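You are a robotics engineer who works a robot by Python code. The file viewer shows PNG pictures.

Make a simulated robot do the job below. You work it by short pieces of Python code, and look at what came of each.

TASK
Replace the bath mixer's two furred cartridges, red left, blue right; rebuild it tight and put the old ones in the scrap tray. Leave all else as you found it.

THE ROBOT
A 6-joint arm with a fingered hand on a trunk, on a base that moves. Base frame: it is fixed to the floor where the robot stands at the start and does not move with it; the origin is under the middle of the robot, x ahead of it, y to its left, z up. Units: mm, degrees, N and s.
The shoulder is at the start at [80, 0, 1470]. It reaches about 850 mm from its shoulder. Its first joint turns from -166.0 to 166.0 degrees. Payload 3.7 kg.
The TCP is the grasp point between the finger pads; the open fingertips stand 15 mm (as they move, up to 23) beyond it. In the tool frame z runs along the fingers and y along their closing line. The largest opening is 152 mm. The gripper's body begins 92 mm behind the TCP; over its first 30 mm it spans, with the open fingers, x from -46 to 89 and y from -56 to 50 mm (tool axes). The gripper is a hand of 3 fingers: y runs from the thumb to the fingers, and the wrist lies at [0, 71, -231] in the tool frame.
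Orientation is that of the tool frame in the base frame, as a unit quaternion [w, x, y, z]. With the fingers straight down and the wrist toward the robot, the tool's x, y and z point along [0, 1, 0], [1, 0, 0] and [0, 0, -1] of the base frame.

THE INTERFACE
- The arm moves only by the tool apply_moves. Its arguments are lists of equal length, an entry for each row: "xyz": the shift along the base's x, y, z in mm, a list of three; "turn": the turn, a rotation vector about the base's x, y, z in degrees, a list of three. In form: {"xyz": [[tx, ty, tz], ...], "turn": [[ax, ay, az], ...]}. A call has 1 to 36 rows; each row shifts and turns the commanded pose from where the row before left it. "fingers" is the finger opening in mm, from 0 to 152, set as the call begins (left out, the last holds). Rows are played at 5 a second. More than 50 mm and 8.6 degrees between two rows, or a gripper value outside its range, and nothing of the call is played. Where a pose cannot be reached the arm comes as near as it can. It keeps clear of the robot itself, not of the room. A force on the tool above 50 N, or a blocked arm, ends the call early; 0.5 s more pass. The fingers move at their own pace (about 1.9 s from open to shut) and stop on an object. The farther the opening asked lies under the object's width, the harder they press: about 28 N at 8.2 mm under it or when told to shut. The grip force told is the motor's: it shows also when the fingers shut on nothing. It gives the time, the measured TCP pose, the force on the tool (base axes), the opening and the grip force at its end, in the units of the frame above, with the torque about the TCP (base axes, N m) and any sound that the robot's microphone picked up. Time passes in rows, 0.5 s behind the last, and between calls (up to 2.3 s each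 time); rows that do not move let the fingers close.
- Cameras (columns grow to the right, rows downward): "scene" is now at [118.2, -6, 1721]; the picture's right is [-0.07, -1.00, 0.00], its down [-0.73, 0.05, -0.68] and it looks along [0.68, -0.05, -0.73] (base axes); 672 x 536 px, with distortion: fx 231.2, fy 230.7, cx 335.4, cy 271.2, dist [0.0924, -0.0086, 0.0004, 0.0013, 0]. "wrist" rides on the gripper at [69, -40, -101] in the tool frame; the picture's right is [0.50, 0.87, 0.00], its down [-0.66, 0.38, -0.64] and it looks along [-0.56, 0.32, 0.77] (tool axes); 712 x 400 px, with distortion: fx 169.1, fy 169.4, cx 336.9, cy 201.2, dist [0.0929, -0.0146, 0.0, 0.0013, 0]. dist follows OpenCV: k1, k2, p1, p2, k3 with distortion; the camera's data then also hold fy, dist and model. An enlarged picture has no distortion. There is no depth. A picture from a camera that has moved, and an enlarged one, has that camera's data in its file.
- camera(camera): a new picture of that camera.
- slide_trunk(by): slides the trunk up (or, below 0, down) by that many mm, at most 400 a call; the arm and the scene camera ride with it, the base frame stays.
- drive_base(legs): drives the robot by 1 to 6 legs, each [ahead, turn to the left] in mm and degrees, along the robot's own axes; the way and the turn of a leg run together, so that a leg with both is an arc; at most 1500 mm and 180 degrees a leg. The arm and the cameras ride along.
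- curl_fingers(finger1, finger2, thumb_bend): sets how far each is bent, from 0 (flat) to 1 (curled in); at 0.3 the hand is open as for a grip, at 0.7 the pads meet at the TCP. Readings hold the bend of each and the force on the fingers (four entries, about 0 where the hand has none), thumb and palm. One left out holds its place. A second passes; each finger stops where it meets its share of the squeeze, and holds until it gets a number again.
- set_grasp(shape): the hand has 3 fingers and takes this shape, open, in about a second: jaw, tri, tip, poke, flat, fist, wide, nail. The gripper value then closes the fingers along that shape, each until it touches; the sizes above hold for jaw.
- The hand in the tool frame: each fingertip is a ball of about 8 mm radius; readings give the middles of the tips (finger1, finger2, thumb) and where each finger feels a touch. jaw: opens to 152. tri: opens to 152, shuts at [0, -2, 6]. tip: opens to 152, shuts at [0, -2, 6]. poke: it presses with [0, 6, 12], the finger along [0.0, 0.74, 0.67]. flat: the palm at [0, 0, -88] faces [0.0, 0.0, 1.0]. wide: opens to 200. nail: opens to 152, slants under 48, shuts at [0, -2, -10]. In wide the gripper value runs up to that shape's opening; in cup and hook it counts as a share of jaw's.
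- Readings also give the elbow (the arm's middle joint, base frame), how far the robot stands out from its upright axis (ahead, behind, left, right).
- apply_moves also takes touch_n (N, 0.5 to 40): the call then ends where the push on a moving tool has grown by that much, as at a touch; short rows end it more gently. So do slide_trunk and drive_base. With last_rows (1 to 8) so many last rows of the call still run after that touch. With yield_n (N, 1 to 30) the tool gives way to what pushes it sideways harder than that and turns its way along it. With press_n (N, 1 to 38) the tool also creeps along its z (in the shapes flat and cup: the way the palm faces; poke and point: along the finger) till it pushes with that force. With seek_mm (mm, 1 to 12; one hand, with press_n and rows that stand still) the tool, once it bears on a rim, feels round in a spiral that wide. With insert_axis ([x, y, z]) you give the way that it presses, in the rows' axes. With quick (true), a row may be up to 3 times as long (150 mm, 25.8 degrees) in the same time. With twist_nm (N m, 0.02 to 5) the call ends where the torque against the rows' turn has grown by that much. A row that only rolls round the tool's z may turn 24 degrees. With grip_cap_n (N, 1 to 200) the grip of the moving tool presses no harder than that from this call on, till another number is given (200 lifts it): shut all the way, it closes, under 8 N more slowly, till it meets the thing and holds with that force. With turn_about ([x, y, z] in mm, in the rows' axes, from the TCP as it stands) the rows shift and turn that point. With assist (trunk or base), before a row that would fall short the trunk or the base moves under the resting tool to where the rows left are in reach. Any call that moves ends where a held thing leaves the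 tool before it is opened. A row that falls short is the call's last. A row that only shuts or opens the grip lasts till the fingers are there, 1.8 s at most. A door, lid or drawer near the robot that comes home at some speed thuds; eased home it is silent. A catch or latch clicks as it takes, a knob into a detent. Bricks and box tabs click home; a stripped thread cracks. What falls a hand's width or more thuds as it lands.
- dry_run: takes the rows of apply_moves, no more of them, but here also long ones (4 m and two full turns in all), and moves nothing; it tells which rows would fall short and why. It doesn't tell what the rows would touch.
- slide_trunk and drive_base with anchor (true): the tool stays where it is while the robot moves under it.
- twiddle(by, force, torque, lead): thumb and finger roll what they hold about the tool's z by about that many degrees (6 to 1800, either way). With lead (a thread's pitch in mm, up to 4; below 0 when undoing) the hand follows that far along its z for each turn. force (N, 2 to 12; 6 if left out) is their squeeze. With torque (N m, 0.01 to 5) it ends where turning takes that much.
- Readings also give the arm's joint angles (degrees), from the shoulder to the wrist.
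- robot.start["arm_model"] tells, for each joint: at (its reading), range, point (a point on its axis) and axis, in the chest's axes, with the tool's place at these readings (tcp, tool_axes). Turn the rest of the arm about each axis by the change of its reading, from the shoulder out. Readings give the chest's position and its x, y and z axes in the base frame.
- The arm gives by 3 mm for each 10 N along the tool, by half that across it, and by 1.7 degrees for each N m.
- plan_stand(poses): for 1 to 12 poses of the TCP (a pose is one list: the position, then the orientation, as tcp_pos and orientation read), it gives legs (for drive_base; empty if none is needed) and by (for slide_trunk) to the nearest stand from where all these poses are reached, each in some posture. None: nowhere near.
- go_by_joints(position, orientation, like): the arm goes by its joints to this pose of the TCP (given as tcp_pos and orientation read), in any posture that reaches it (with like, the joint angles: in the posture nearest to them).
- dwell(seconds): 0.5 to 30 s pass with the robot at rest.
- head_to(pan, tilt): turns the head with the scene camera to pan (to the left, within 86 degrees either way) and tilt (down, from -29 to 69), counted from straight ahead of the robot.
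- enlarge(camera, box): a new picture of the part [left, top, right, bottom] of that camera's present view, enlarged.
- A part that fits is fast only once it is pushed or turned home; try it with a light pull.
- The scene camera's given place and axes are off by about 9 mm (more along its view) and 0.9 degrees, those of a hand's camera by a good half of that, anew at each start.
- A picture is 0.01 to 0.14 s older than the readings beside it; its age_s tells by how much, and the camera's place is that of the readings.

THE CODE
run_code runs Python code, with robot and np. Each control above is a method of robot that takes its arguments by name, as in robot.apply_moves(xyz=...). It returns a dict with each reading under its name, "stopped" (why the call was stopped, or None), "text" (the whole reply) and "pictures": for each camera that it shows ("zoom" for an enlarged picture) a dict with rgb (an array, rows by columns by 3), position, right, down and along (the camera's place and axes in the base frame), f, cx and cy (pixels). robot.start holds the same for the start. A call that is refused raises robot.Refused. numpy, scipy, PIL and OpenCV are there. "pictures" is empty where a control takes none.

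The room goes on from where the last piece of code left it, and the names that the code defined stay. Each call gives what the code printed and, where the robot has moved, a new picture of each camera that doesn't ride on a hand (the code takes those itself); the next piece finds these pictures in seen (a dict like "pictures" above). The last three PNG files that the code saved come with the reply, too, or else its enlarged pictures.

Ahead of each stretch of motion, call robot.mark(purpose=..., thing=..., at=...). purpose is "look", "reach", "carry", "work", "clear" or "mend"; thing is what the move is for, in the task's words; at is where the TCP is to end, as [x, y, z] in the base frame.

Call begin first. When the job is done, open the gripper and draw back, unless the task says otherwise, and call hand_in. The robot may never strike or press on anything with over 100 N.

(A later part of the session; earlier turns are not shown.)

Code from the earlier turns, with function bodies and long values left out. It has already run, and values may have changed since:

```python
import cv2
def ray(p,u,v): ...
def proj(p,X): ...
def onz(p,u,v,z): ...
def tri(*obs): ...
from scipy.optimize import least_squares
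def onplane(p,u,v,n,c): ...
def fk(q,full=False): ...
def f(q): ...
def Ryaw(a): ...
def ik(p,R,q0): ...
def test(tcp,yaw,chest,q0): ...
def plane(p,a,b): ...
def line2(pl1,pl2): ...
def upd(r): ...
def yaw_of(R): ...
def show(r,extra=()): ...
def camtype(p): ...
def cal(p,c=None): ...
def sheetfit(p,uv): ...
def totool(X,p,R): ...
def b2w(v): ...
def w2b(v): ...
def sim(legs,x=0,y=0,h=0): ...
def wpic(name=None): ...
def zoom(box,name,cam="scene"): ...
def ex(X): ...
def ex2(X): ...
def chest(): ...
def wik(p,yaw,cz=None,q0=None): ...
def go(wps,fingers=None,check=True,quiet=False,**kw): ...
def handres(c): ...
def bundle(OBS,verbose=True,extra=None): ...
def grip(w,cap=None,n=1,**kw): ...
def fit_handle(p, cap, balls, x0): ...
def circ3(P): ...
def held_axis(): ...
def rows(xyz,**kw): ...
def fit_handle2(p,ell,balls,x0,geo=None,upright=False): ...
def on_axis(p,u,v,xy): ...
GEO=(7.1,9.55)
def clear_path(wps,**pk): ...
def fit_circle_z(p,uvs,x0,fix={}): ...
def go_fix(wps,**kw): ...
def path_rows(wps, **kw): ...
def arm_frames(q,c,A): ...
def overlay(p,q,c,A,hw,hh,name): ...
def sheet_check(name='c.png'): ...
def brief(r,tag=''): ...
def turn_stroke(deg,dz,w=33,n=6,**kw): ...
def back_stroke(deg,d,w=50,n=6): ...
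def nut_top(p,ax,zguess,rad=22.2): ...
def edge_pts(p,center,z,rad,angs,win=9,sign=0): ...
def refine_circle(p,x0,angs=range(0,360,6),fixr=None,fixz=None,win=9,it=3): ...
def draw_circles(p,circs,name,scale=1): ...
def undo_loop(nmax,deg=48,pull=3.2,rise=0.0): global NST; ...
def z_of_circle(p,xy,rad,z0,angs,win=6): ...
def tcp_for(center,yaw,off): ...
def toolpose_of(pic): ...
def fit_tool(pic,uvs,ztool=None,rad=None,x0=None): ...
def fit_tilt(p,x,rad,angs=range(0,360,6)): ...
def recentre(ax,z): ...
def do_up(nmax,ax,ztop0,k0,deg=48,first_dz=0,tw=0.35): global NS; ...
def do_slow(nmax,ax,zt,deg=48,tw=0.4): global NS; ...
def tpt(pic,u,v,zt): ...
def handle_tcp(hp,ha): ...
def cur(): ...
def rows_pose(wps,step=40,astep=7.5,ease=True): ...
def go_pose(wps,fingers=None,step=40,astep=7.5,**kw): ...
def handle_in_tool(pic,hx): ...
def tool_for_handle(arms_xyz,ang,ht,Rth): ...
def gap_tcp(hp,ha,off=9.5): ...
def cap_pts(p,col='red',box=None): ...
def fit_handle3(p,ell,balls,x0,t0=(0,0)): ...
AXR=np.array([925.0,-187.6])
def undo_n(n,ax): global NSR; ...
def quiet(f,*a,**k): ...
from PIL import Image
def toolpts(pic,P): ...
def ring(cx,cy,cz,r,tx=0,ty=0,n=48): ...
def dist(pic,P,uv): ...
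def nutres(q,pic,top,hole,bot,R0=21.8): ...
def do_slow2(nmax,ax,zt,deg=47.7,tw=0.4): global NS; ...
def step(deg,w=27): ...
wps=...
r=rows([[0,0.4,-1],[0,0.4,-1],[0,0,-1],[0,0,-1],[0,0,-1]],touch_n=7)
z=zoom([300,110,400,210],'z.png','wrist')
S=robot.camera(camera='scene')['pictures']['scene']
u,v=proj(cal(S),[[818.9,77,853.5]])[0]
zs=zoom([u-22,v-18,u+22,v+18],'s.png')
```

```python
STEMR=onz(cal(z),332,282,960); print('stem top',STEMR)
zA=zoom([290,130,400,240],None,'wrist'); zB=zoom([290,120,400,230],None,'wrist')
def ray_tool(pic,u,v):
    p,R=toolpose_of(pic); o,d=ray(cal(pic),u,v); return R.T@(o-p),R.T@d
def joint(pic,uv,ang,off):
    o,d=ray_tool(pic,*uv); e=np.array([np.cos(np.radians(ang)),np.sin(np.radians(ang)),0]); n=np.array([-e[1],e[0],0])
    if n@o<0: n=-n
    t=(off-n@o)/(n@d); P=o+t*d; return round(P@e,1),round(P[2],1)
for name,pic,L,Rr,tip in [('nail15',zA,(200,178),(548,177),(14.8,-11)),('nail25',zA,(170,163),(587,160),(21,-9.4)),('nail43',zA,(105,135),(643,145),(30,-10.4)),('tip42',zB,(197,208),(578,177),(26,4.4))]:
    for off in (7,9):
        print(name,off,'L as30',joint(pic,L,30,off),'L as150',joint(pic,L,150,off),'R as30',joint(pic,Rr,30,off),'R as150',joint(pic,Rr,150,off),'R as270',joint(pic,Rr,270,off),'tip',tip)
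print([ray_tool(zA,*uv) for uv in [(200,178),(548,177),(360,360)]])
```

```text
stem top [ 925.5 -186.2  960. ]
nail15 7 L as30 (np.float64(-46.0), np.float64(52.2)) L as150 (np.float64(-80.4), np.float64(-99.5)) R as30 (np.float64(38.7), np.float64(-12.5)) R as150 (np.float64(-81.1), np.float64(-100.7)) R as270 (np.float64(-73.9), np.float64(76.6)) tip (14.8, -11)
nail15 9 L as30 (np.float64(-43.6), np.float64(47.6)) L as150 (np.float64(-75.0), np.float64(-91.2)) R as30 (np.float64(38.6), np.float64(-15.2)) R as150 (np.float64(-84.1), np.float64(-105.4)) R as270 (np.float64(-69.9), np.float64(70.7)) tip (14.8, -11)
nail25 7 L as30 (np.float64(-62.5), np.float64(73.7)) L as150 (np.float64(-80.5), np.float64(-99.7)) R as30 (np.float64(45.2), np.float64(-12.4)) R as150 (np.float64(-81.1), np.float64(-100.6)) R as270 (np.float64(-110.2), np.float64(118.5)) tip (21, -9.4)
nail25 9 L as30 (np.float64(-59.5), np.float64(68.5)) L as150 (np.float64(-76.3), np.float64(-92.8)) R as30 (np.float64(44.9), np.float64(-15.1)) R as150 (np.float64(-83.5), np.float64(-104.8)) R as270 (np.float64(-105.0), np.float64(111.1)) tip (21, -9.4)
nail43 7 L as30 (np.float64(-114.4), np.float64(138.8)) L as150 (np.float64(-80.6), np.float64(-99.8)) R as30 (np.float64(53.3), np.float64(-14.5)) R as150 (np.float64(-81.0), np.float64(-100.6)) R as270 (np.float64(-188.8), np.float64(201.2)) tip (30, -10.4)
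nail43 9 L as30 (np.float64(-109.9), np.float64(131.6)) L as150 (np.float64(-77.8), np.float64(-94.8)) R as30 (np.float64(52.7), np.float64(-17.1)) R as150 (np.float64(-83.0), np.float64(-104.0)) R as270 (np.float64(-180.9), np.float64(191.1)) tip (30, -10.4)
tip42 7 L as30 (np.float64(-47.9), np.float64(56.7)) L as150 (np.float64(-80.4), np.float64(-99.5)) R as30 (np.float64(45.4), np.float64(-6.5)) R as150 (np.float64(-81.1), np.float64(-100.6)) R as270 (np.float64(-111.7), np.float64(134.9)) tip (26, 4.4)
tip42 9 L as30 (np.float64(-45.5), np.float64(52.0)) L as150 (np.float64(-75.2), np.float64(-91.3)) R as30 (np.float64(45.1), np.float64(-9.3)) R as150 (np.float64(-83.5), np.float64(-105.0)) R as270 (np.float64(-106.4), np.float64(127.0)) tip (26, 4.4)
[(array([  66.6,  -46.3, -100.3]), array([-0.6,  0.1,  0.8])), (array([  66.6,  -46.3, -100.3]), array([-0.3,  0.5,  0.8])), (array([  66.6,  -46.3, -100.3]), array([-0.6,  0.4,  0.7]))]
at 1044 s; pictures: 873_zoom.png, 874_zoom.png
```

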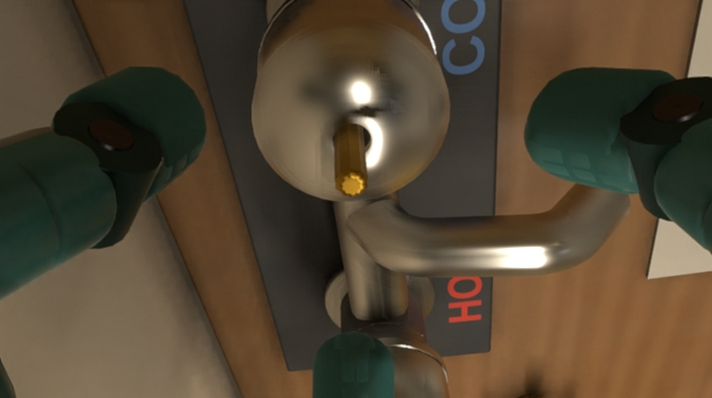

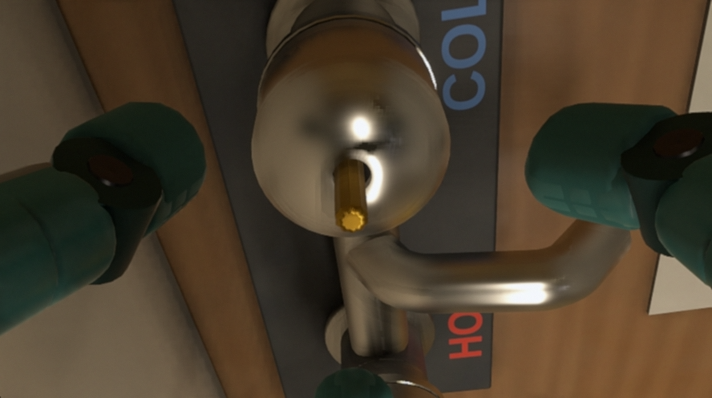

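```python
zt=zoom([225,305,300,395],'s.png'); ct=cal(zt)
print(zt['rgb'].shape)
for yaw in (164.1,):
    for cz in (1390,1370,1350):
        print(cz,wik([818.9,77,827.5],yaw,cz,q0=[-25,40,0,60,-24,-70,-140]), wik([812,70.4,827.5],yaw,cz,q0=[-25,40,0,60,-24,-70,-140]))
for zz in (939,955,970,985): print(zz,[wik([925,-187,zz],y,1390,q0=[5,45,0,55,-10,-60,-165]) for y in (164,166,168.7)])
```

```text
(538, 672, 3)
1390 (array([ -26.7,   38.6,    0. ,   39.8,  -35.7,  -54.8, -117.3]), np.float64(0.0), 101, 132) (array([ -26.5,   35.6,    0. ,   45.6,  -34.5,  -57. , -119.5]), np.float64(0.0), 101, 138)
1370 (array([ -26.7,   36.8,    0. ,   47.8,  -33.4,  -59.9, -121.5]), np.float64(0.0), 104, 135) (array([ -26.5,   34.2,    0. ,   52.6,  -32.6,  -61.7, -123.1]), np.float64(0.0), 103, 142)
1350 (array([ -26.7,   35.8,    0. ,   54.1,  -31.9,  -64.4, -124.7]), np.float64(0.0), 106, 139) (array([ -26.5,   33.5,    0. ,   58.3,  -31.3,  -65.9, -126. ]), np.float64(0.0), 105, 145)
939 [(array([   5.7,   42.8,    0. ,   56.1,  -11.4,  -60.5, -162.4]), np.float64(0.0), 58, 77), (array([   6. ,   42.7,    0. ,   56.4,   -9.7,  -60.2, -164.9]), np.float64(0.0), 58, 78), (array([   6.4,   42.5,    0. ,   56.7,   -7.5,  -59.9, -168.4]), np.float64(0.0), 58, 78)]
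955 [(array([   5.7,   43. ,    0. ,   59.2,  -11. ,  -63.7, -163.1]), np.float64(0.0), 66, 80), (array([   6. ,   42.9,    0. ,   59.5,   -9.4,  -63.4, -165.6]), np.float64(0.0), 66, 80), (array([   6.4,   42.7,    0. ,   59.8,   -7.3,  -63.2, -168.9]), np.float64(0.0), 66, 81)]
970 [(array([   5.7,   43.4,    0. ,   61.8,  -10.8,  -66.6, -163.7]), np.float64(0.0), 74, 83), (array([   6. ,   43.3,    0. ,   62. ,   -9.2,  -66.3, -166.1]), np.float64(0.0), 74, 83), (array([   6.4,   43.1,    0. ,   62.3,   -7.1,  -66. , -169.3]), np.float64(0.0), 74, 83)]
985 [(array([   5.7,   43.9,    0. ,   64. ,  -10.6,  -69.3, -164.3]), np.float64(0.0), 81, 87), (array([   6. ,   43.8,    0. ,   64.3,   -9. ,  -69.1, -166.6]), np.float64(0.0), 81, 87), (array([   6.4,   43.6,    0. ,   64.6,   -7. ,  -68.8, -169.7]), np.float64(0.0), 81, 87)]
at 1044 s; pictures: s.png
```

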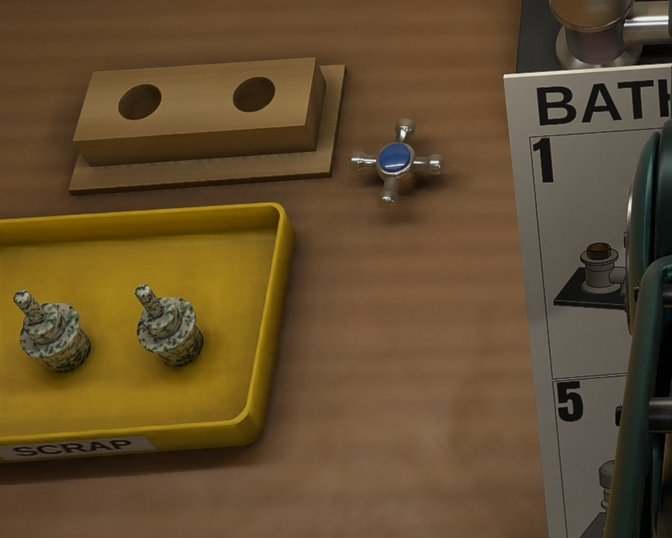

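```python
for zz in (852,858,865):
    print(zz,'rim back',onz(ct,270,203,zz),onz(ct,150,210,zz),'corner',onz(ct,283,208,zz),'rim right',onz(ct,287,225,zz),onz(ct,250,410,zz),'front',onz(ct,235,424,zz))
print('foot',onz(ct,296,240,829.5),onz(ct,262,436,829.5),onz(ct,245,446,829.5))
print('plate corner',onz(ct,331,175,832.7),'block',onz(ct,308,121,868.9))
print('balls',[onz(ct,u,v,853.5) for u,v in [(405,126),(359,159),(388,197),(436,163)]])
cs=cal(zs)
B=[onz(cs,u,v,853.5) for u,v in [(360,190),(240,272),(316,368),(436,278)]]; print(B,np.mean(B,0))
print('cap',onz(cs,333,261,860.6),'hub foot near edge',onz(cs,345,357,829.5))
```

```text
852 rim back [789.5 148.  852. ] [783.6 219.1 852. ] corner [786.4 139.3 852. ] rim right [775.5 134.1 852. ] [667.1 126.6 852. ] front [659.5 132.7 852. ]
858 rim back [786.4 145.7 858. ] [780.5 216.2 858. ] corner [783.3 137.  858. ] rim right [772.5 131.8 858. ] [664.9 124.4 858. ] front [657.4 130.5 858. ]
865 rim back [782.8 142.9 865. ] [776.9 212.9 865. ] corner [779.7 134.4 865. ] rim right [768.9 129.2 865. ] [662.3 121.9 865. ] front [654.9 127.8 865. ]
foot [777.1 134.5 829.5] [661.4 124.3 829.5] [655.9 132.2 829.5]
plate corner [819.4 122.3 832.7] block [836.2 132.4 868.9]
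balls [array([842.9,  76.3, 853.5]), array([819.3, 100.2, 853.5]), array([794.1,  77. , 853.5]), array([817.5,  52.1, 853.5])]
[array([842.1,  75.8, 853.5]), array([818.2, 101.4, 853.5]), array([792.3,  76.8, 853.5]), array([817.5,  51.7, 853.5])] [817.5  76.4 853.5]
cap [817.7  76.4 860.6] hub foot near edge [808.1  77.3 829.5]
at 1044 s; pictures: none, as the robot has not moved
```

```python
robot.mark(purpose='reach',thing='blue handle',at=[818.5,76.8,827.5])
show(robot.set_grasp(shape='nail'))
HP=np.array([818.5,76.8]); HA=-1.0
T,Y=gap_tcp(HP,HA,9.5); print(T,Y)
wps=[(b2w([893,-250,1002]),147),(b2w([865,-165,1008]),152),(b2w([830,-50,1000]),159),(np.r_[T+[0,-3],940],163),(np.r_[T,878],Y)]
clear_path(wps)
go(wps,fingers=47)
z=zoom([295,125,395,225],'z.png','wrist')
p=wpic('w.png')
```

```text
t 1045.1 tcp [ 925.1 -185.9  981.6] yaw 145.0 tilt 0.5 F [-0.1, 0.8, 0.1] M [0.01, 0.03, -0.02] w 144.8 g 0.1 stop None
   q [3.2, 46.3, 0.0, 58.7, -23.9, -73.1, -142.7] chest [256.0, -169.8, 1389.6] tips [[71.4, 42.2, 7.5], [-72.9, 42.0, 6.7], [-0.4, -83.6, 6.1]] ff [0.1, 0.0, 0.0, 0.1, 0.0, 0.0]
[811.7  70.2] 164.0
Traceback (most recent call last):
  File "code195", line 5, in <module>
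    wps=[(b2w([893,-250,1002]),147),(b2w([865,-165,1008]),152),(b2w([830,-50,1000]),159),(np.r_[T+[0,-3],940],163),(np.r_[T,878],Y)]
          ~~~^^^^^^^^^^^^^^^^^
  File "code17", line 8, in b2w
    def b2w(v): return np.array(v,float)@B
                       ~~~~~~~~~~~~~~~~~^~
ValueError: matmul: Input operand 1 has a mismatch in its core dimension 0, with gufunc signature (n?,k),(k,m?)->(n?,m?) (size 4 is different from 3)
at 1045 s; pictures: scene
```

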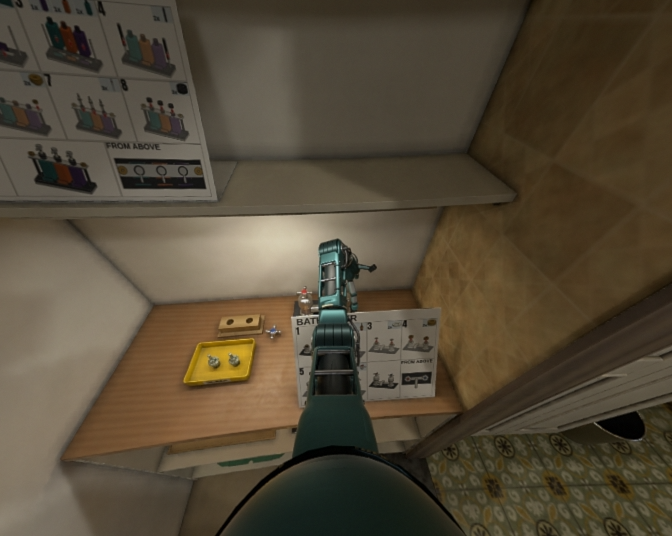

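```python
th=np.radians(5.7); B=np.array([[np.cos(th),np.sin(th),0],[-np.sin(th),np.cos(th),0],[0,0,1]])
print(b2w([680,12,945]),w2b(np.r_[AXR,0]))
assert np.allclose(b2w([680,12,945]),[675.4,79.5,945],atol=0.3)
wps=[(b2w([893,-250,1004]),147),(b2w([865,-165,1010]),152),(b2w([830,-50,1000]),159),(np.r_[T+[0,-3],940],163),(np.r_[T,878],Y)]
clear_path(wps)
go(wps,fingers=47)
z=zoom([295,125,395,225],'z.png','wrist')
p=wpic('w.png')
```

```text
[675.4  79.5 945. ] [ 901.8 -278.5    0. ]
max ik err 0.0 min clearance 82.0 85.0 q end [ -26.5   33.2    0.    61.3  -30.8  -68.2 -127.4]
t 1048.2 tcp [810.2  67.6 876.7] yaw 163.8 tilt nan F [0.3, -0.8, -0.7] M [0.0, 0.03, -0.01] w 47.6 g 0.1 stop None
   q [-26.5, 32.8, 0.0, 61.8, -30.9, -68.4, -127.2] chest [255.8, -169.8, 1389.6] tips [[27.3, 15.8, -9.9], [-26.9, 15.8, -10.7], [0.0, -32.7, -9.7]] ff [0.1, 0.0, 0.1, 0.1, 0.0, 0.1]
   > joints allow a turn about the tool's z of: [50.0, -30.0]
at 1048 s; pictures: scene, z.png, w.png
```

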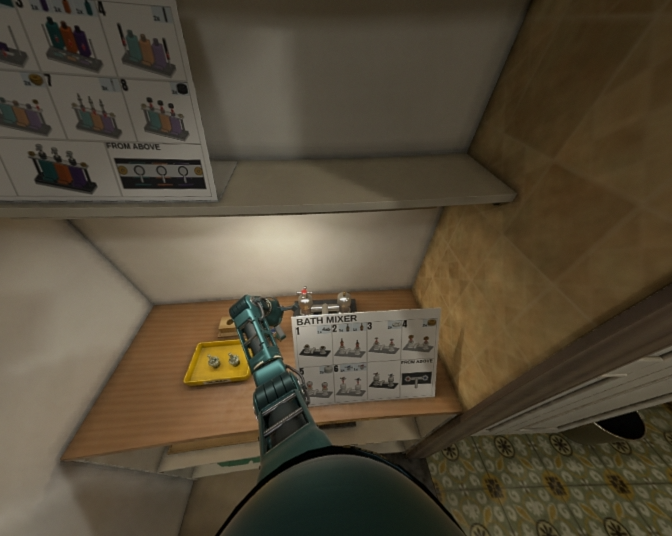

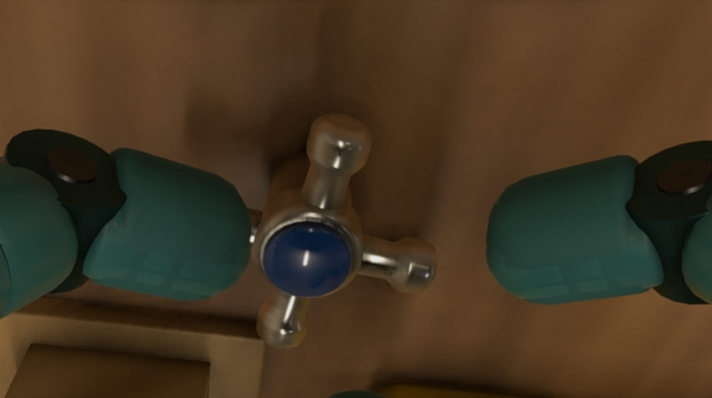

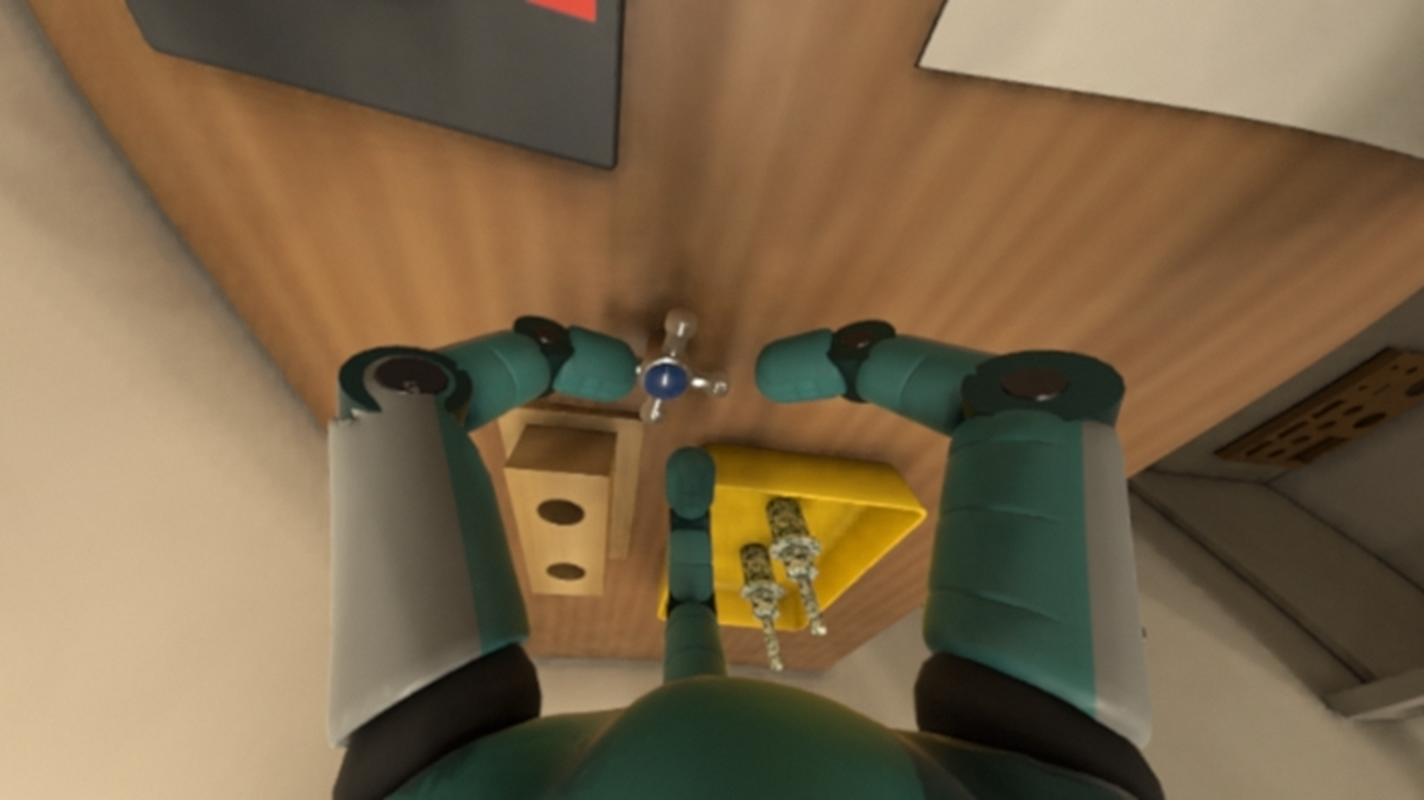

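```python
ell,_=cap_pts(z,'blue',box=(306,259)); print(ell)
hx,res=fit_handle2(z,ell,{270:(338,146),180:(411,265),90:(283,322)},[818.5,76.8,853.5,-1],geo=GEO,upright=True); print(hx,res)
c_=cal(z); print([onz(c_,u,v,853.5) for u,v in [(338,146),(411,265),(283,322)]],onz(c_,306,259,860.6))
print('hub foot near edge',onz(c_,300,157,829.5))
def clear_f(T,yaw,w,zt,hp,ha):
    rt=0.52*w+7.7; out=[]
    for th_ in (30,150,270):
        e=np.array([np.cos(np.radians(yaw+90-th_)),np.sin(np.radians(yaw+90-th_)),0]); o=np.r_[T,zt]
        ch=[o+rt*e+[0,0,10],o+(rt+23.5)*e+[0,0,16.5],o+78*e+[0,0,55]]
        Pn=np.vstack([np.linspace(ch[0],ch[1],20),np.linspace(ch[1],ch[2],20)])
        ds=[]
        for k in range(4):
            u=np.array([np.cos(np.radians(ha+90*k)),np.sin(np.radians(ha+90*k)),0]); C=np.r_[hp,853.5]
            ds.append(min(np.linalg.norm(Pn-(C+s_*u),axis=1).min()-rr-8.7 for s_,rr in [(12,4),(16,4),(20,4),(23.5,6.2),(25.5,6.2)]))
        ds.append(np.linalg.norm(Pn[:,:2]-hp,axis=1).min()-11.8-8)
        out.append(round(min(ds),1))
    return out
for off in (0,6,8,9.5,11,12.5):
    T_,_=gap_tcp(hx[:2],hx[3],off); print(off,T_,clear_f(T_,164,47,843.5,hx[:2],hx[3]),clear_f(T_,164,47,833,hx[:2],hx[3]))
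for w_ in (47,36,28,22): print(w_,clear_f(hx[:2],164,w_,827.5,hx[:2],hx[3]),clear_f(hx[:2],164,w_,829,hx[:2],hx[3]))
```

```text
((306.828125, 259.72662353515625), (70.54637145996094, 86.13349151611328), 89.06629943847656)
[817.7  79.1 848.2  -1.1   0.   -0.    6.5   8. ] [-0.3  0.3 -0.3  0.1  0.  -0.3  0.1  0.3  0.1 -0.3 -0.4 -0.2  0.1  0.2  0.  -0.3 -0.5 -0.3  0.  -0. ]
[array([817.9,  51.6, 853.5]), array([794.6,  75.8, 853.5]), array([818.9,  99.5, 853.5])] [818.8  74.8 860.6]
hub foot near edge [822.4  68.3 829.5]
0 [817.7  79.1] [np.float64(7.8), np.float64(-4.9), np.float64(-4.9)] [np.float64(10.1), np.float64(-0.4), np.float64(-0.4)]
6 [813.4  74.9] [np.float64(12.1), np.float64(-2.2), np.float64(-2.3)] [np.float64(14.0), np.float64(1.6), np.float64(1.5)]
8 [811.9  73.6] [np.float64(13.6), np.float64(-0.9), np.float64(-1.0)] [np.float64(15.5), np.float64(2.6), np.float64(2.5)]
9.5 [810.9  72.5] [np.float64(14.8), np.float64(0.2), np.float64(0.1)] [np.float64(16.6), np.float64(3.5), np.float64(3.4)]
11 [809.8  71.5] [np.float64(16.0), np.float64(1.3), np.float64(1.1)] [np.float64(17.7), np.float64(4.4), np.float64(4.3)]
12.5 [808.7  70.4] [np.float64(17.2), np.float64(2.4), np.float64(2.3)] [np.float64(18.9), np.float64(5.3), np.float64(5.2)]
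47 [np.float64(12.3), np.float64(4.0), np.float64(3.9)] [np.float64(12.0), np.float64(2.7), np.float64(2.7)]
36 [np.float64(6.6), np.float64(2.3), np.float64(2.3)] [np.float64(6.6), np.float64(1.0), np.float64(1.0)]
28 [np.float64(2.5), np.float64(1.3), np.float64(1.3)] [np.float64(2.5), np.float64(0.0), np.float64(-0.0)]
22 [np.float64(-0.7), np.float64(-0.7), np.float64(-0.7)] [np.float64(-0.7), np.float64(-0.7), np.float64(-0.8)]
at 1048 s; pictures: none, as the robot has not moved
```

```python
HP=np.array([818.4,76.4]); HA=-1.1
rows([[-0.3,0.05,-5],[-0.3,0.05,-8],[0,0,-6]])
z=zoom([295,135,395,235],'z.png','wrist')
ell,_=cap_pts(z,'blue',box=(306,259)); c_=cal(z)
hc=onz(c_,*ell[0],859.3); print(hc, cur()[0])
p=cur()[0]
print(clear_f(p[:2],yaw_of(cur()[1]),47,843.5,hc[:2],HA))
```

```text
t 1049.1 tcp [811.7  69.9 857.1] yaw 163.8 tilt nan F [0.5, -0.6, 0.5] M [0.0, -0.01, -0.01] w 47.6 g 0.0 stop None
   q [-26.7, 33.2, 0.0, 56.8, -32.0, -64.6, -124.5] chest [256.0, -169.7, 1389.6] tips [[27.3, 15.8, -9.9], [-26.9, 15.8, -10.7], [0.0, -32.7, -9.7]] ff [0.0, 0.0, 0.0, 0.0, 0.0, 0.1]
   > joints allow a turn about the tool's z of: [40.0, -30.0]
[819.4  77.7 859.3] [811.7  69.9 857.1]
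[np.float64(15.9), np.float64(1.0), np.float64(1.4)]
at 1049 s; pictures: scene, z.png
```

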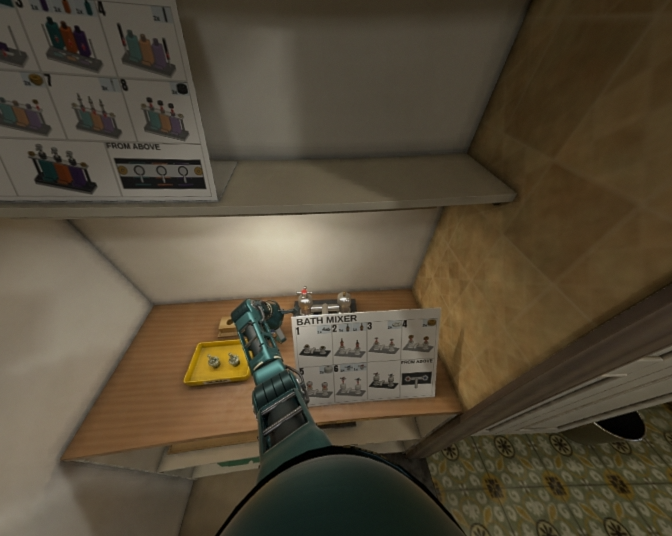

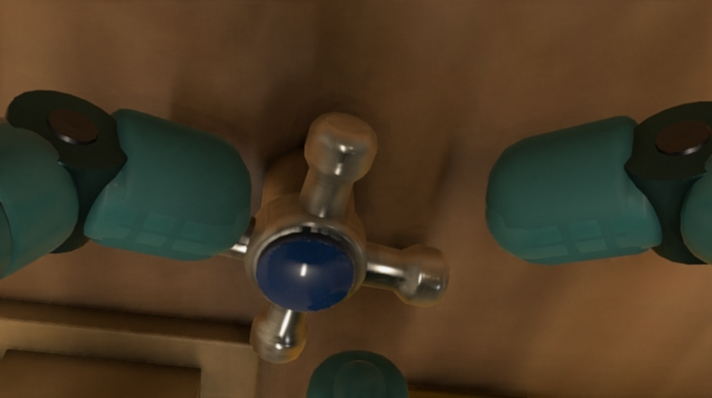

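```python
r=rows([[-0.8,-0.8,-3],[0,0,-5],[0,0,-6],[0,0,-6],[0,0,-4]],touch_n=2.5)
z=zoom([295,135,395,235],'z.png','wrist')
ell,_=cap_pts(z,'blue',box=(306,320)); c_=cal(z)
hc=onz(c_,*ell[0],859.3); print(hc, cur()[0])
```

```text
t 1050.6 tcp [810.   68.9 835. ] yaw 163.8 tilt 0.1 F [-0.9, 0.3, -0.4] M [0.01, -0.01, -0.03] w 47.6 g 0.0 stop None
   q [-26.6, 34.2, 0.0, 49.9, -33.6, -59.6, -121.0] chest [255.9, -169.7, 1389.6] tips [[27.3, 15.8, -9.9], [-26.9, 15.8, -10.7], [0.0, -32.7, -9.7]] ff [0.1, 0.0, 0.1, 0.0, 0.0, 0.1]
   > joints allow a turn about the tool's z of: [30.0, -30.0]
[818.6  77.4 859.3] [810.   68.9 835. ]
at 1051 s; pictures: scene, z.png
```

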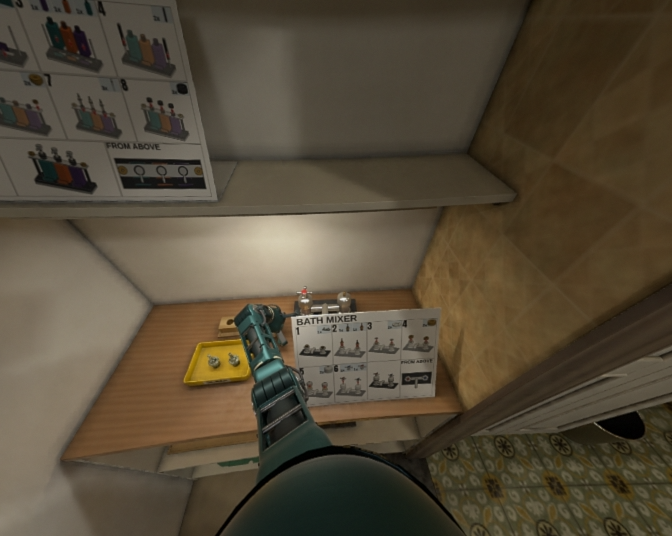

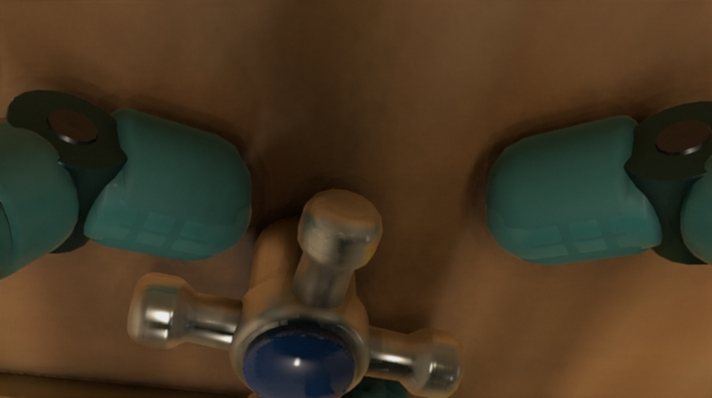

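```python
rows([[1.0,1.0,-3.5],[2.6,2.4,-2.2],[3.0,2.9,-0.4],[2.0,1.9,0]])
rows([[0,0,0]]*4,press_n=2.5)
z=zoom([295,145,405,255],'z.png','wrist')
ell,_=cap_pts(z,'blue',box=(330,330)); c_=cal(z)
hc=onz(c_,*ell[0],859.3); print(hc, held_axis())
```

```text
t 1051.6 tcp [816.6  77.  828.2] yaw 163.8 tilt 0.1 F [-0.2, -0.8, 0.0] M [0.01, 0.03, -0.02] w 47.6 g 0.0 stop None
   q [-26.9, 38.2, 0.0, 41.1, -35.5, -55.8, -117.4] chest [256.0, -169.7, 1389.6] tips [[27.3, 15.8, -9.9], [-26.9, 15.8, -10.7], [0.0, -32.7, -9.7]] ff [0.1, 0.0, 0.0, 0.0, 0.1, 0.0]
   > joints allow a turn about the tool's z of: [20.0, -30.0]
t 1052.6 tcp [817.3  76.9 828.1] yaw 163.6 tilt nan F [-1.3, -0.8, 2.5] M [-0.01, -0.01, 0.0] w 48.0 g 0.0 stop None
   q [-27.0, 38.3, 0.0, 40.5, -35.7, -55.4, -117.0] chest [255.4, -170.0, 1389.7] tips [[27.3, 15.8, -9.9], [-26.9, 15.8, -10.7], [0.0, -32.7, -9.7]] ff [1.5, 0.3, 0.0, 0.0, 1.0, 0.1]
   > mean force: [-0.05, -0.01, 1.85]
   > touch: [[23.0, 14.6, -2.8], [-22.2, 13.6, -1.7], [-0.5, -28.9, -2.1]]
   > joints allow a turn about the tool's z of: [20.0, -30.0]
[819.3  75.  859.3] (array([818.1,  76.5, 838.2]), array([ 0.2, -0.9]), np.float64(31.821453255282638))
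at 1053 s; pictures: scene, z.png
```

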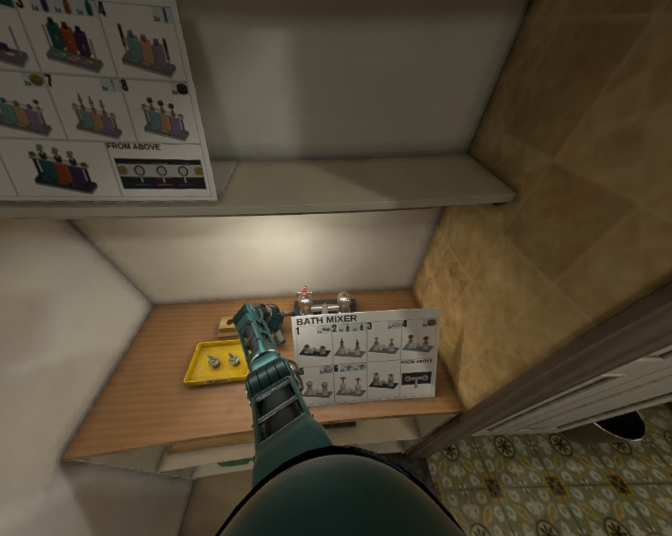

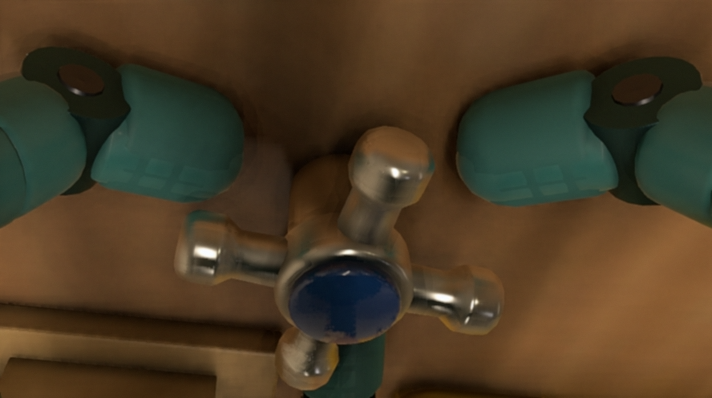

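```python
rows([[0,0,0]]*6,fingers=10,grip_cap_n=7,press_n=2.5)
z=zoom([295,145,405,255],'z0.png','wrist')
print(held_axis())
robot.mark(purpose='carry',thing='blue handle',at=[925,-187,941])
rows([[0,0,4],[0,0,8],[0,0,8],[0,0,10]],grip_cap_n=16)
z=zoom([295,145,405,255],'z.png','wrist')
print(held_axis())
```

```text
t 1054.0 tcp [818.3  77.6 825.7] yaw 163.9 tilt 0.1 F [-0.6, 0.1, 0.8] M [0.02, -0.02, 0.03] w 18.6 g 7.4 stop None
   q [-27.0, 38.3, 0.0, 40.4, -35.7, -55.3, -117.0] chest [255.8, -169.8, 1389.6] tips [[12.0, 6.6, -11.2], [-12.3, 6.6, -10.6], [-0.6, -18.9, -11.1]] ff [4.3, 5.2, 0.0, 0.1, 4.4, 0.0]
   > mean force: [0.28, 0.06, 1.91]
   > touch: [[8.2, 2.2, -8.5], [-9.4, 1.6, -6.9], [-0.1, -12.3, -11.5]]
   > joints allow a turn about the tool's z of: [20.0, -30.0]
(array([821.5,  76.8, 836.7]), array([-0.2, -3.3]), np.float64(15.64706043785927))
t 1055.2 tcp [818.3  78.4 856.8] yaw 163.9 tilt 0.1 F [0.6, 0.1, -1.5] M [0.03, -0.02, 0.0] w 16.4 g 16.6 stop None
   q [-27.1, 35.9, 0.0, 51.6, -32.8, -62.7, -122.7] chest [256.0, -169.8, 1389.6] tips [[12.0, 6.6, -11.2], [-12.3, 6.6, -10.6], [0.6, -17.7, -10.4]] ff [11.2, 11.3, 0.0, 0.1, 11.7, 0.0]
   > touch: [[8.9, 2.5, -5.9], [-8.7, 1.3, -6.4], [-2.0, -12.2, -8.3]]
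   > joints allow a turn about the tool's z of: [30.0, -30.0]
(array([820.7,  77.8, 867.5]), array([-0.2, -2.5]), np.float64(15.194447265668819))
at 1055 s; pictures: scene, z0.png, z.png
```

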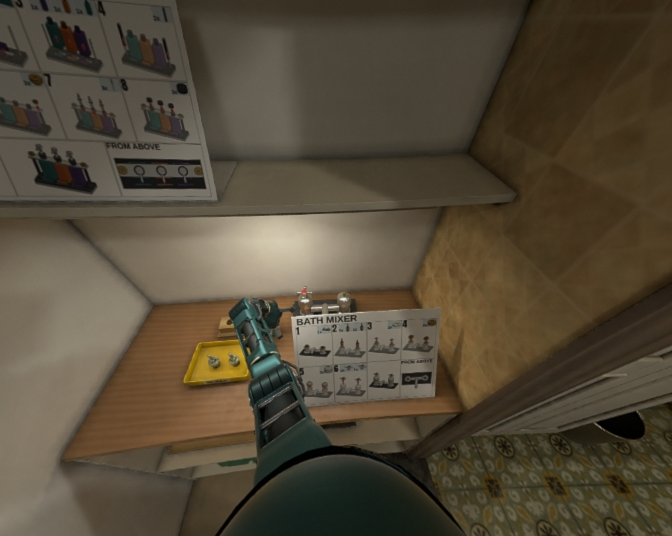

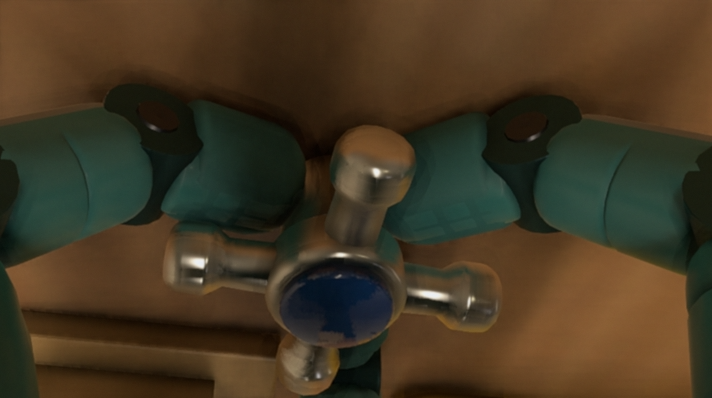

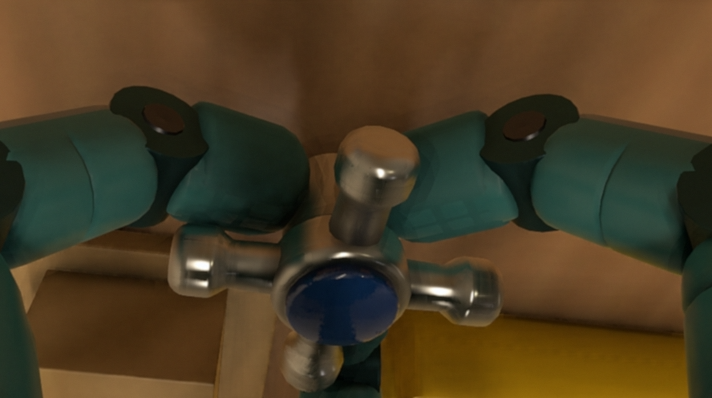

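```python
ell,_=cap_pts(z,'blue',box=(342,307)); print(ell)
balls={270:(377,167),180:(470,291),90:(312,361),0:(200,262)}
hx,res,Pb=fit_handle3(z,ell,balls,[820,77.8,883,-3]); print(hx,res)
hx1,res1=fit_handle(z,ell[0],balls,[820,77.8,883,-3]); print(hx1.round(1),res1)
for h in (hx,hx1):
    ht,Rth=handle_in_tool(z,h); print(ht,Rth[:,2].round(3),'foot in tool',ht-23*Rth[:,2])
zz=zoom([320,170,380,240],'z.png','wrist')
S=robot.camera(camera='scene')['pictures']['scene']; S['cam']='scene'
u,v=proj(cal(S),[[820,77.8,880]])[0]
zs=zoom([u-25,v-20,u+25,v+20],'s.png')
```

```text
((342.0918273925781, 304.03631591796875), (79.61259460449219, 107.16889190673828), 87.08456420898438)
[818.2  79.  880.3   2.8   3.7  -0.8] 1.6
[818.3  78.7 880.3   2.6   1.2  -2.3] [ 0.5  1.4 -0.4 -0.5 -0.3 -0.1 -0.  -0.3  0.3 -0.5  0.2 -0.5]
[ -0.7  -0.7 -23.6] [ 0.1 -0.  -1. ] foot in tool [-2.2 -0.7 -0.6]
[ -0.5  -0.8 -23.6] [ 0.  0. -1.] foot in tool [-1.2 -1.7 -0.6]
at 1055 s; pictures: z.png, s.png
```

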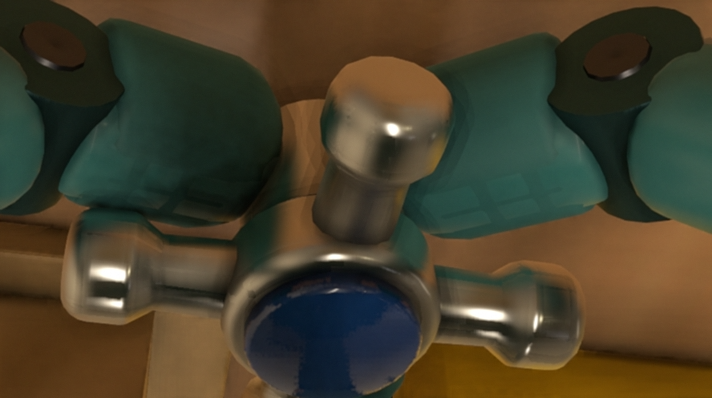

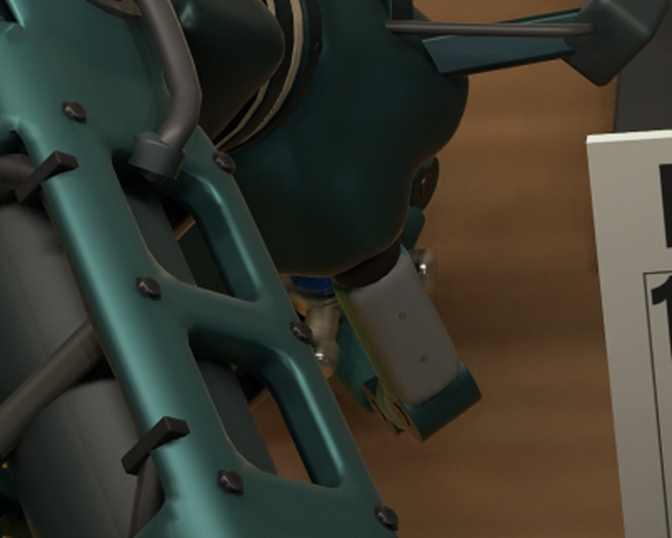

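```python
FOOT=np.array([-0.6,-1.7])
Tt=tcp_for([925.3,-186.8],163.5,FOOT); print(Tt)
p=cur()[0]
wps=[((p[0]+4,p[1]-6,935),163.7),(b2w([840,-60,1003]),162),(b2w([866,-165,1008]),161),(b2w([895,-262,992]),162.5),(np.r_[Tt,969],163.5)]
clear_path(wps)
go(wps,step=35)
z=zoom([290,125,410,245],'z0.png','wrist')
zf=zoom([305,120,385,190],None,'wrist')
a,qa=refine_circle(zf,[924.5,-186.5,899,27.7],fixz=899,fixr=27.8,win=12,angs=list(range(170,351,5))); print('body flange',a,qa)
draw_circles(zf,[a],'z.png',2)
print(held_axis())
```

```text
[ 923.5 -186.9]
max ik err 0.0 min clearance 73.0 82.0 q end [   5.7   43.     0.    62.4  -11.1  -66.9 -163.2]
t 1058.5 tcp [ 922.5 -188.8  969.3] yaw 163.5 tilt 0.3 F [-0.2, 0.8, -1.4] M [0.03, 0.02, 0.0] w 16.1 g 16.2 stop None
   q [5.7, 42.6, 0.0, 63.2, -11.0, -67.3, -163.2] chest [256.0, -169.8, 1389.6] tips [[12.1, 7.4, -10.0], [-12.3, 6.6, -10.6], [0.6, -17.7, -10.4]] ff [11.8, 12.0, 0.0, 0.0, 12.2, 0.0]
   > touch: [[8.1, 1.5, -6.0], [-8.4, 0.8, -5.2], [-1.7, -13.1, -6.6]]
   > joints allow a turn about the tool's z of: [60.0, 0.0]
body flange [ 924.3 -185.3  899.    27.8] 0.82
(array([ 924.7, -189.7,  979.6]), array([ 0.2, -2.3]), np.float64(15.369998347819934))
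at 1058 s; pictures: scene, z0.png, z.png
```

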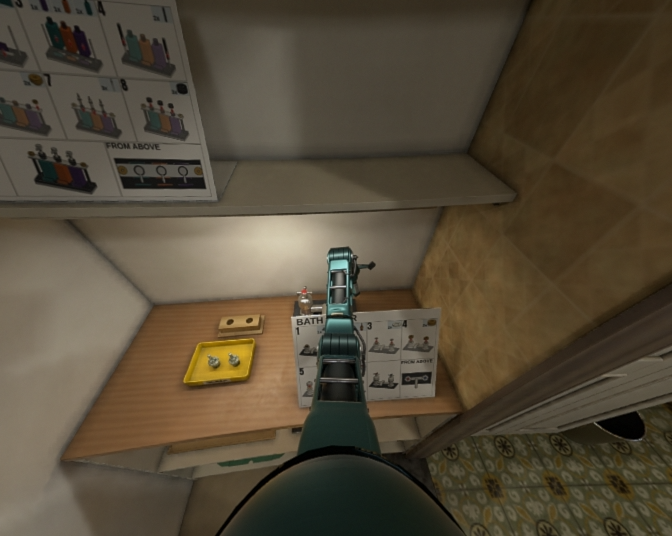

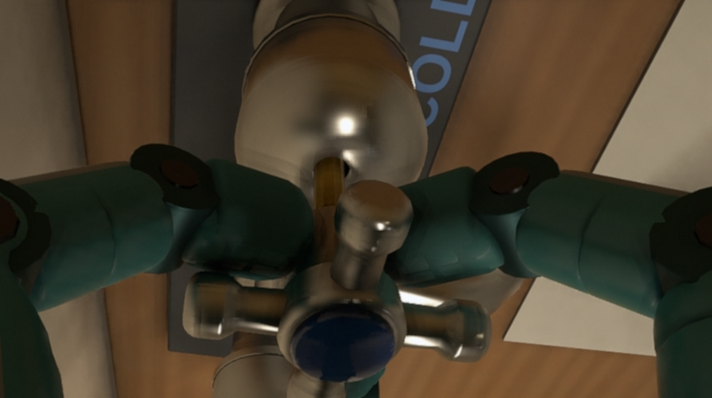

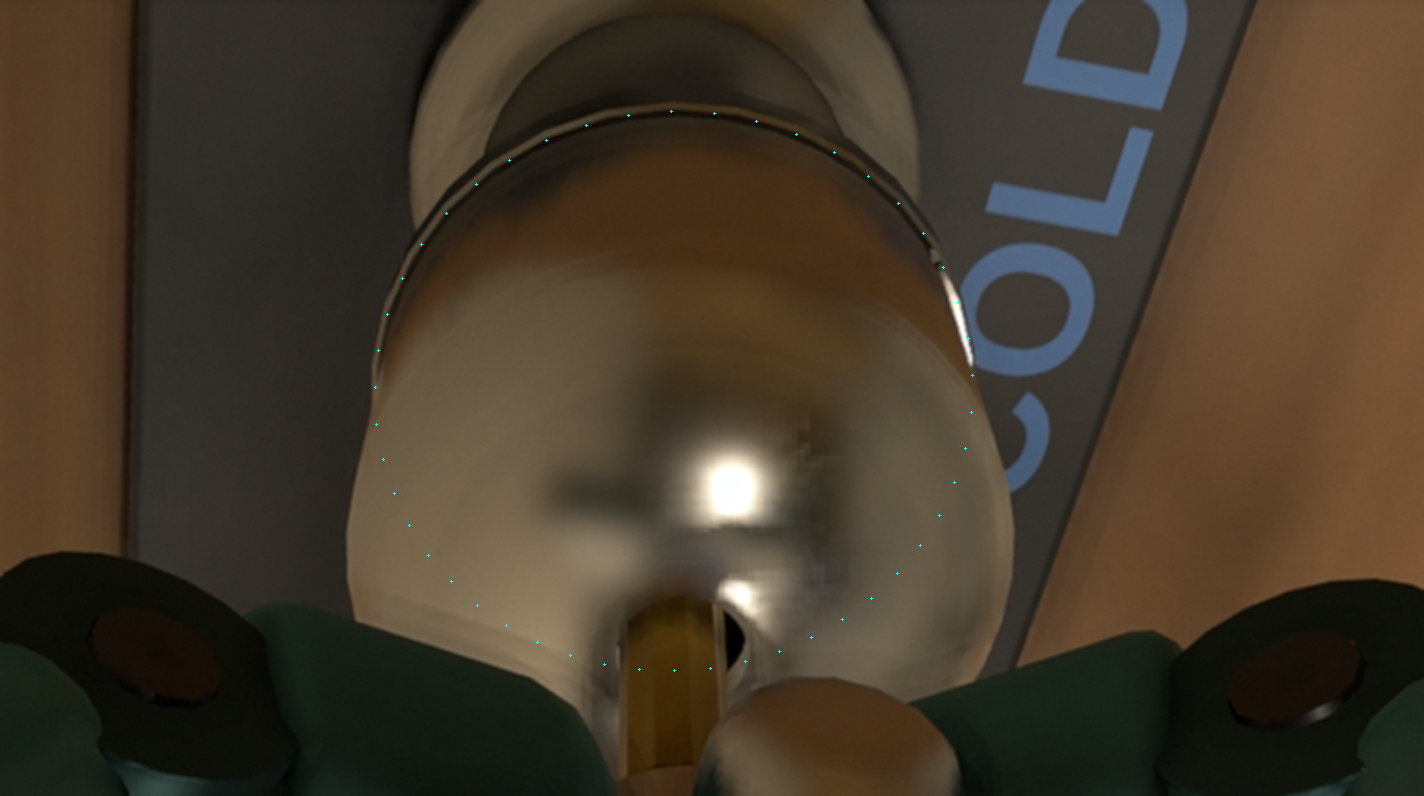

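```python
ell,_=cap_pts(z,'blue',box=(342,345)); print(ell)
balls={270:(374,219),180:(460,330),0:(213,305)}
hx,res,Pb=fit_handle3(z,ell,balls,[924,-189,993,3]); print(hx,res)
hx1,res1=fit_handle(z,ell[0],balls,[924,-189,993,3]); print(hx1.round(1),res1)
for h in (hx,hx1):
    ht,Rth=handle_in_tool(z,h); print(ht,Rth[:,2].round(3),'foot in tool',ht-23*Rth[:,2])
cf=cal(zf)
print('stem lateral',[onz(cf,336,330,zz_) for zz_ in (942,944,946,948)])
print('shroud hole', [onz(cf,341,325,zz_) for zz_ in (942,943.5,945)])
P=np.array([onz(cf,u/2,v/2,899)[:2] for u,v in [(372,370),(383,300),(410,240),(450,190),(520,143),(600,112),(672,103),(760,114),(850,155),(910,205),(950,275),(973,350)]])
s=least_squares(lambda q:np.linalg.norm(P-q[:2],axis=1)-q[2],[924,-186,27.8]); print('flange',s.x,np.abs(s.fun).max())
print('foot near edge',[onz(cf,335,382,zz_) for zz_ in (967,968.5,970,971.5)])
zz=zoom([325,165,365,205],'z.png','wrist')
```

```text
((343.0119934082031, 345.88458251953125), (69.17394256591797, 97.46971130371094), 91.91139221191406)
[ 923.4 -185.2  993.3    3.7    2.3    0.1] 1.9
[ 923.8 -186.1  993.5    2.6   -0.5   -2.7] [ 0.3  0.2 -0.2 -0.  -0.1  0.  -0.  -0.2 -0.1 -0.5]
[ -1.3  -0.3 -23. ] [ 0. -0. -1.] foot in tool [-2.1 -0.  -0. ]
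[ -0.6  -0.9 -23.2] [ 0.   0.1 -1. ] foot in tool [-0.6 -2.1 -0.2]
stem lateral [array([ 925.2, -185.8,  942. ]), array([ 925.6, -187. ,  944. ]), array([ 925.9, -188.2,  946. ]), array([ 926.3, -189.4,  948. ])]
shroud hole [array([ 924.7, -186.8,  942. ]), array([ 925. , -187.7,  943.5]), array([ 925.2, -188.6,  945. ])]
flange [ 924.6 -185.6   28.1] 0.2911777890281648
foot near edge [array([ 927.8, -193.4,  967. ]), array([ 928.1, -194.4,  968.5]), array([ 928.4, -195.5,  970. ]), array([ 928.7, -196.5,  971.5])]
at 1058 s; pictures: z.png
```

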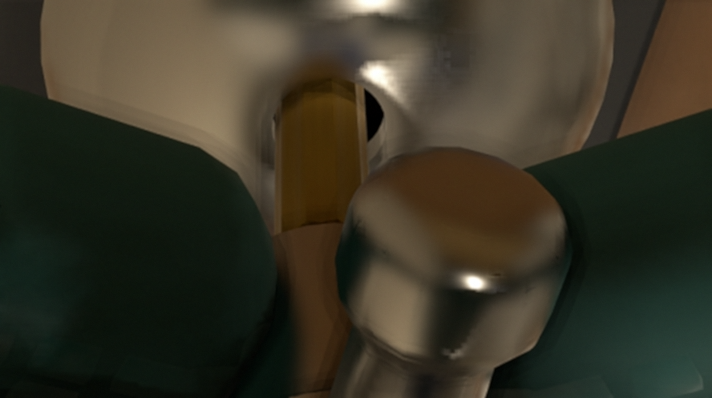

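```python
r=rows([[0.5,0.6,-2.5],[0.4,0.6,-2.5]]+[[0,0,-2.5]]*11,touch_n=2.5)
z=zoom([290,125,410,245],'z.png','wrist')
print(held_axis())
```

```text
t 1060.2 tcp [ 924.1 -186.5  958.2] yaw 163.5 tilt 0.2 F [-0.4, 0.2, -0.9] M [0.03, -0.02, -0.04] w 16.0 g 15.7 stop stopped in row 6: the force on the tool changed by as much as was asked; the commanded pose now lies on the row's line, as far along as the tool got
   q [5.7, 42.4, 0.0, 61.2, -11.2, -65.0, -162.7] chest [255.9, -169.7, 1389.6] tips [[12.4, 7.3, -10.7], [-12.3, 6.6, -10.6], [0.6, -17.7, -10.4]] ff [11.7, 12.8, 0.0, 0.1, 12.1, 0.0]
   > touch: [[8.3, 0.6, -6.8], [-8.5, 1.7, -4.8], [-1.9, -12.8, -8.1]]
   > joints allow a turn about the tool's z of: [60.0, 0.0]
   > stopped in row 6: the force on the tool changed by as much as was asked; the commanded pose now lies on the row's line, as far along as the tool got
(array([ 926.2, -187.5,  968.8]), array([ 0.3, -2.3]), np.float64(15.423644874376059))
at 1060 s; pictures: scene, z.png
```

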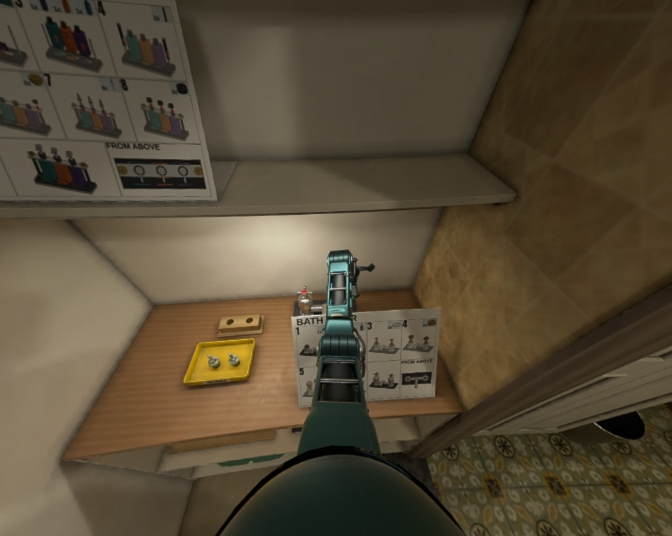

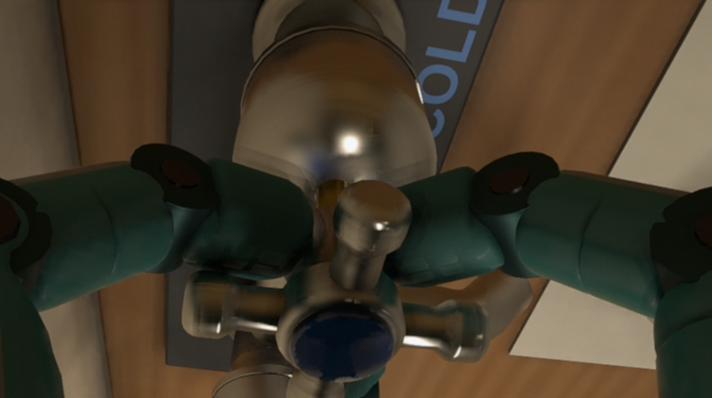

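```python
zf=zoom([305,120,385,190],None,'wrist'); cf=cal(zf)
Image.fromarray(np.clip(cv2.resize(zf['rgb'],None,fx=2,fy=2,interpolation=cv2.INTER_CUBIC)*1.6,0,255).astype(np.uint8)).save('z0.png')
zz=zoom([325,165,365,205],None,'wrist')
Image.fromarray(np.clip(cv2.resize(zz['rgb'],None,fx=2,fy=2,interpolation=cv2.INTER_CUBIC)*2.2,0,255).astype(np.uint8)).save('z1.png')
zh=zoom([315,175,380,245],None,'wrist')
Image.fromarray(np.clip(cv2.resize(zh['rgb'],None,fx=2,fy=2,interpolation=cv2.INTER_CUBIC)*2.0,0,255).astype(np.uint8)).save('z2.png')
```

```text
at 1060 s; pictures: z0.png, z1.png, z2.png
```

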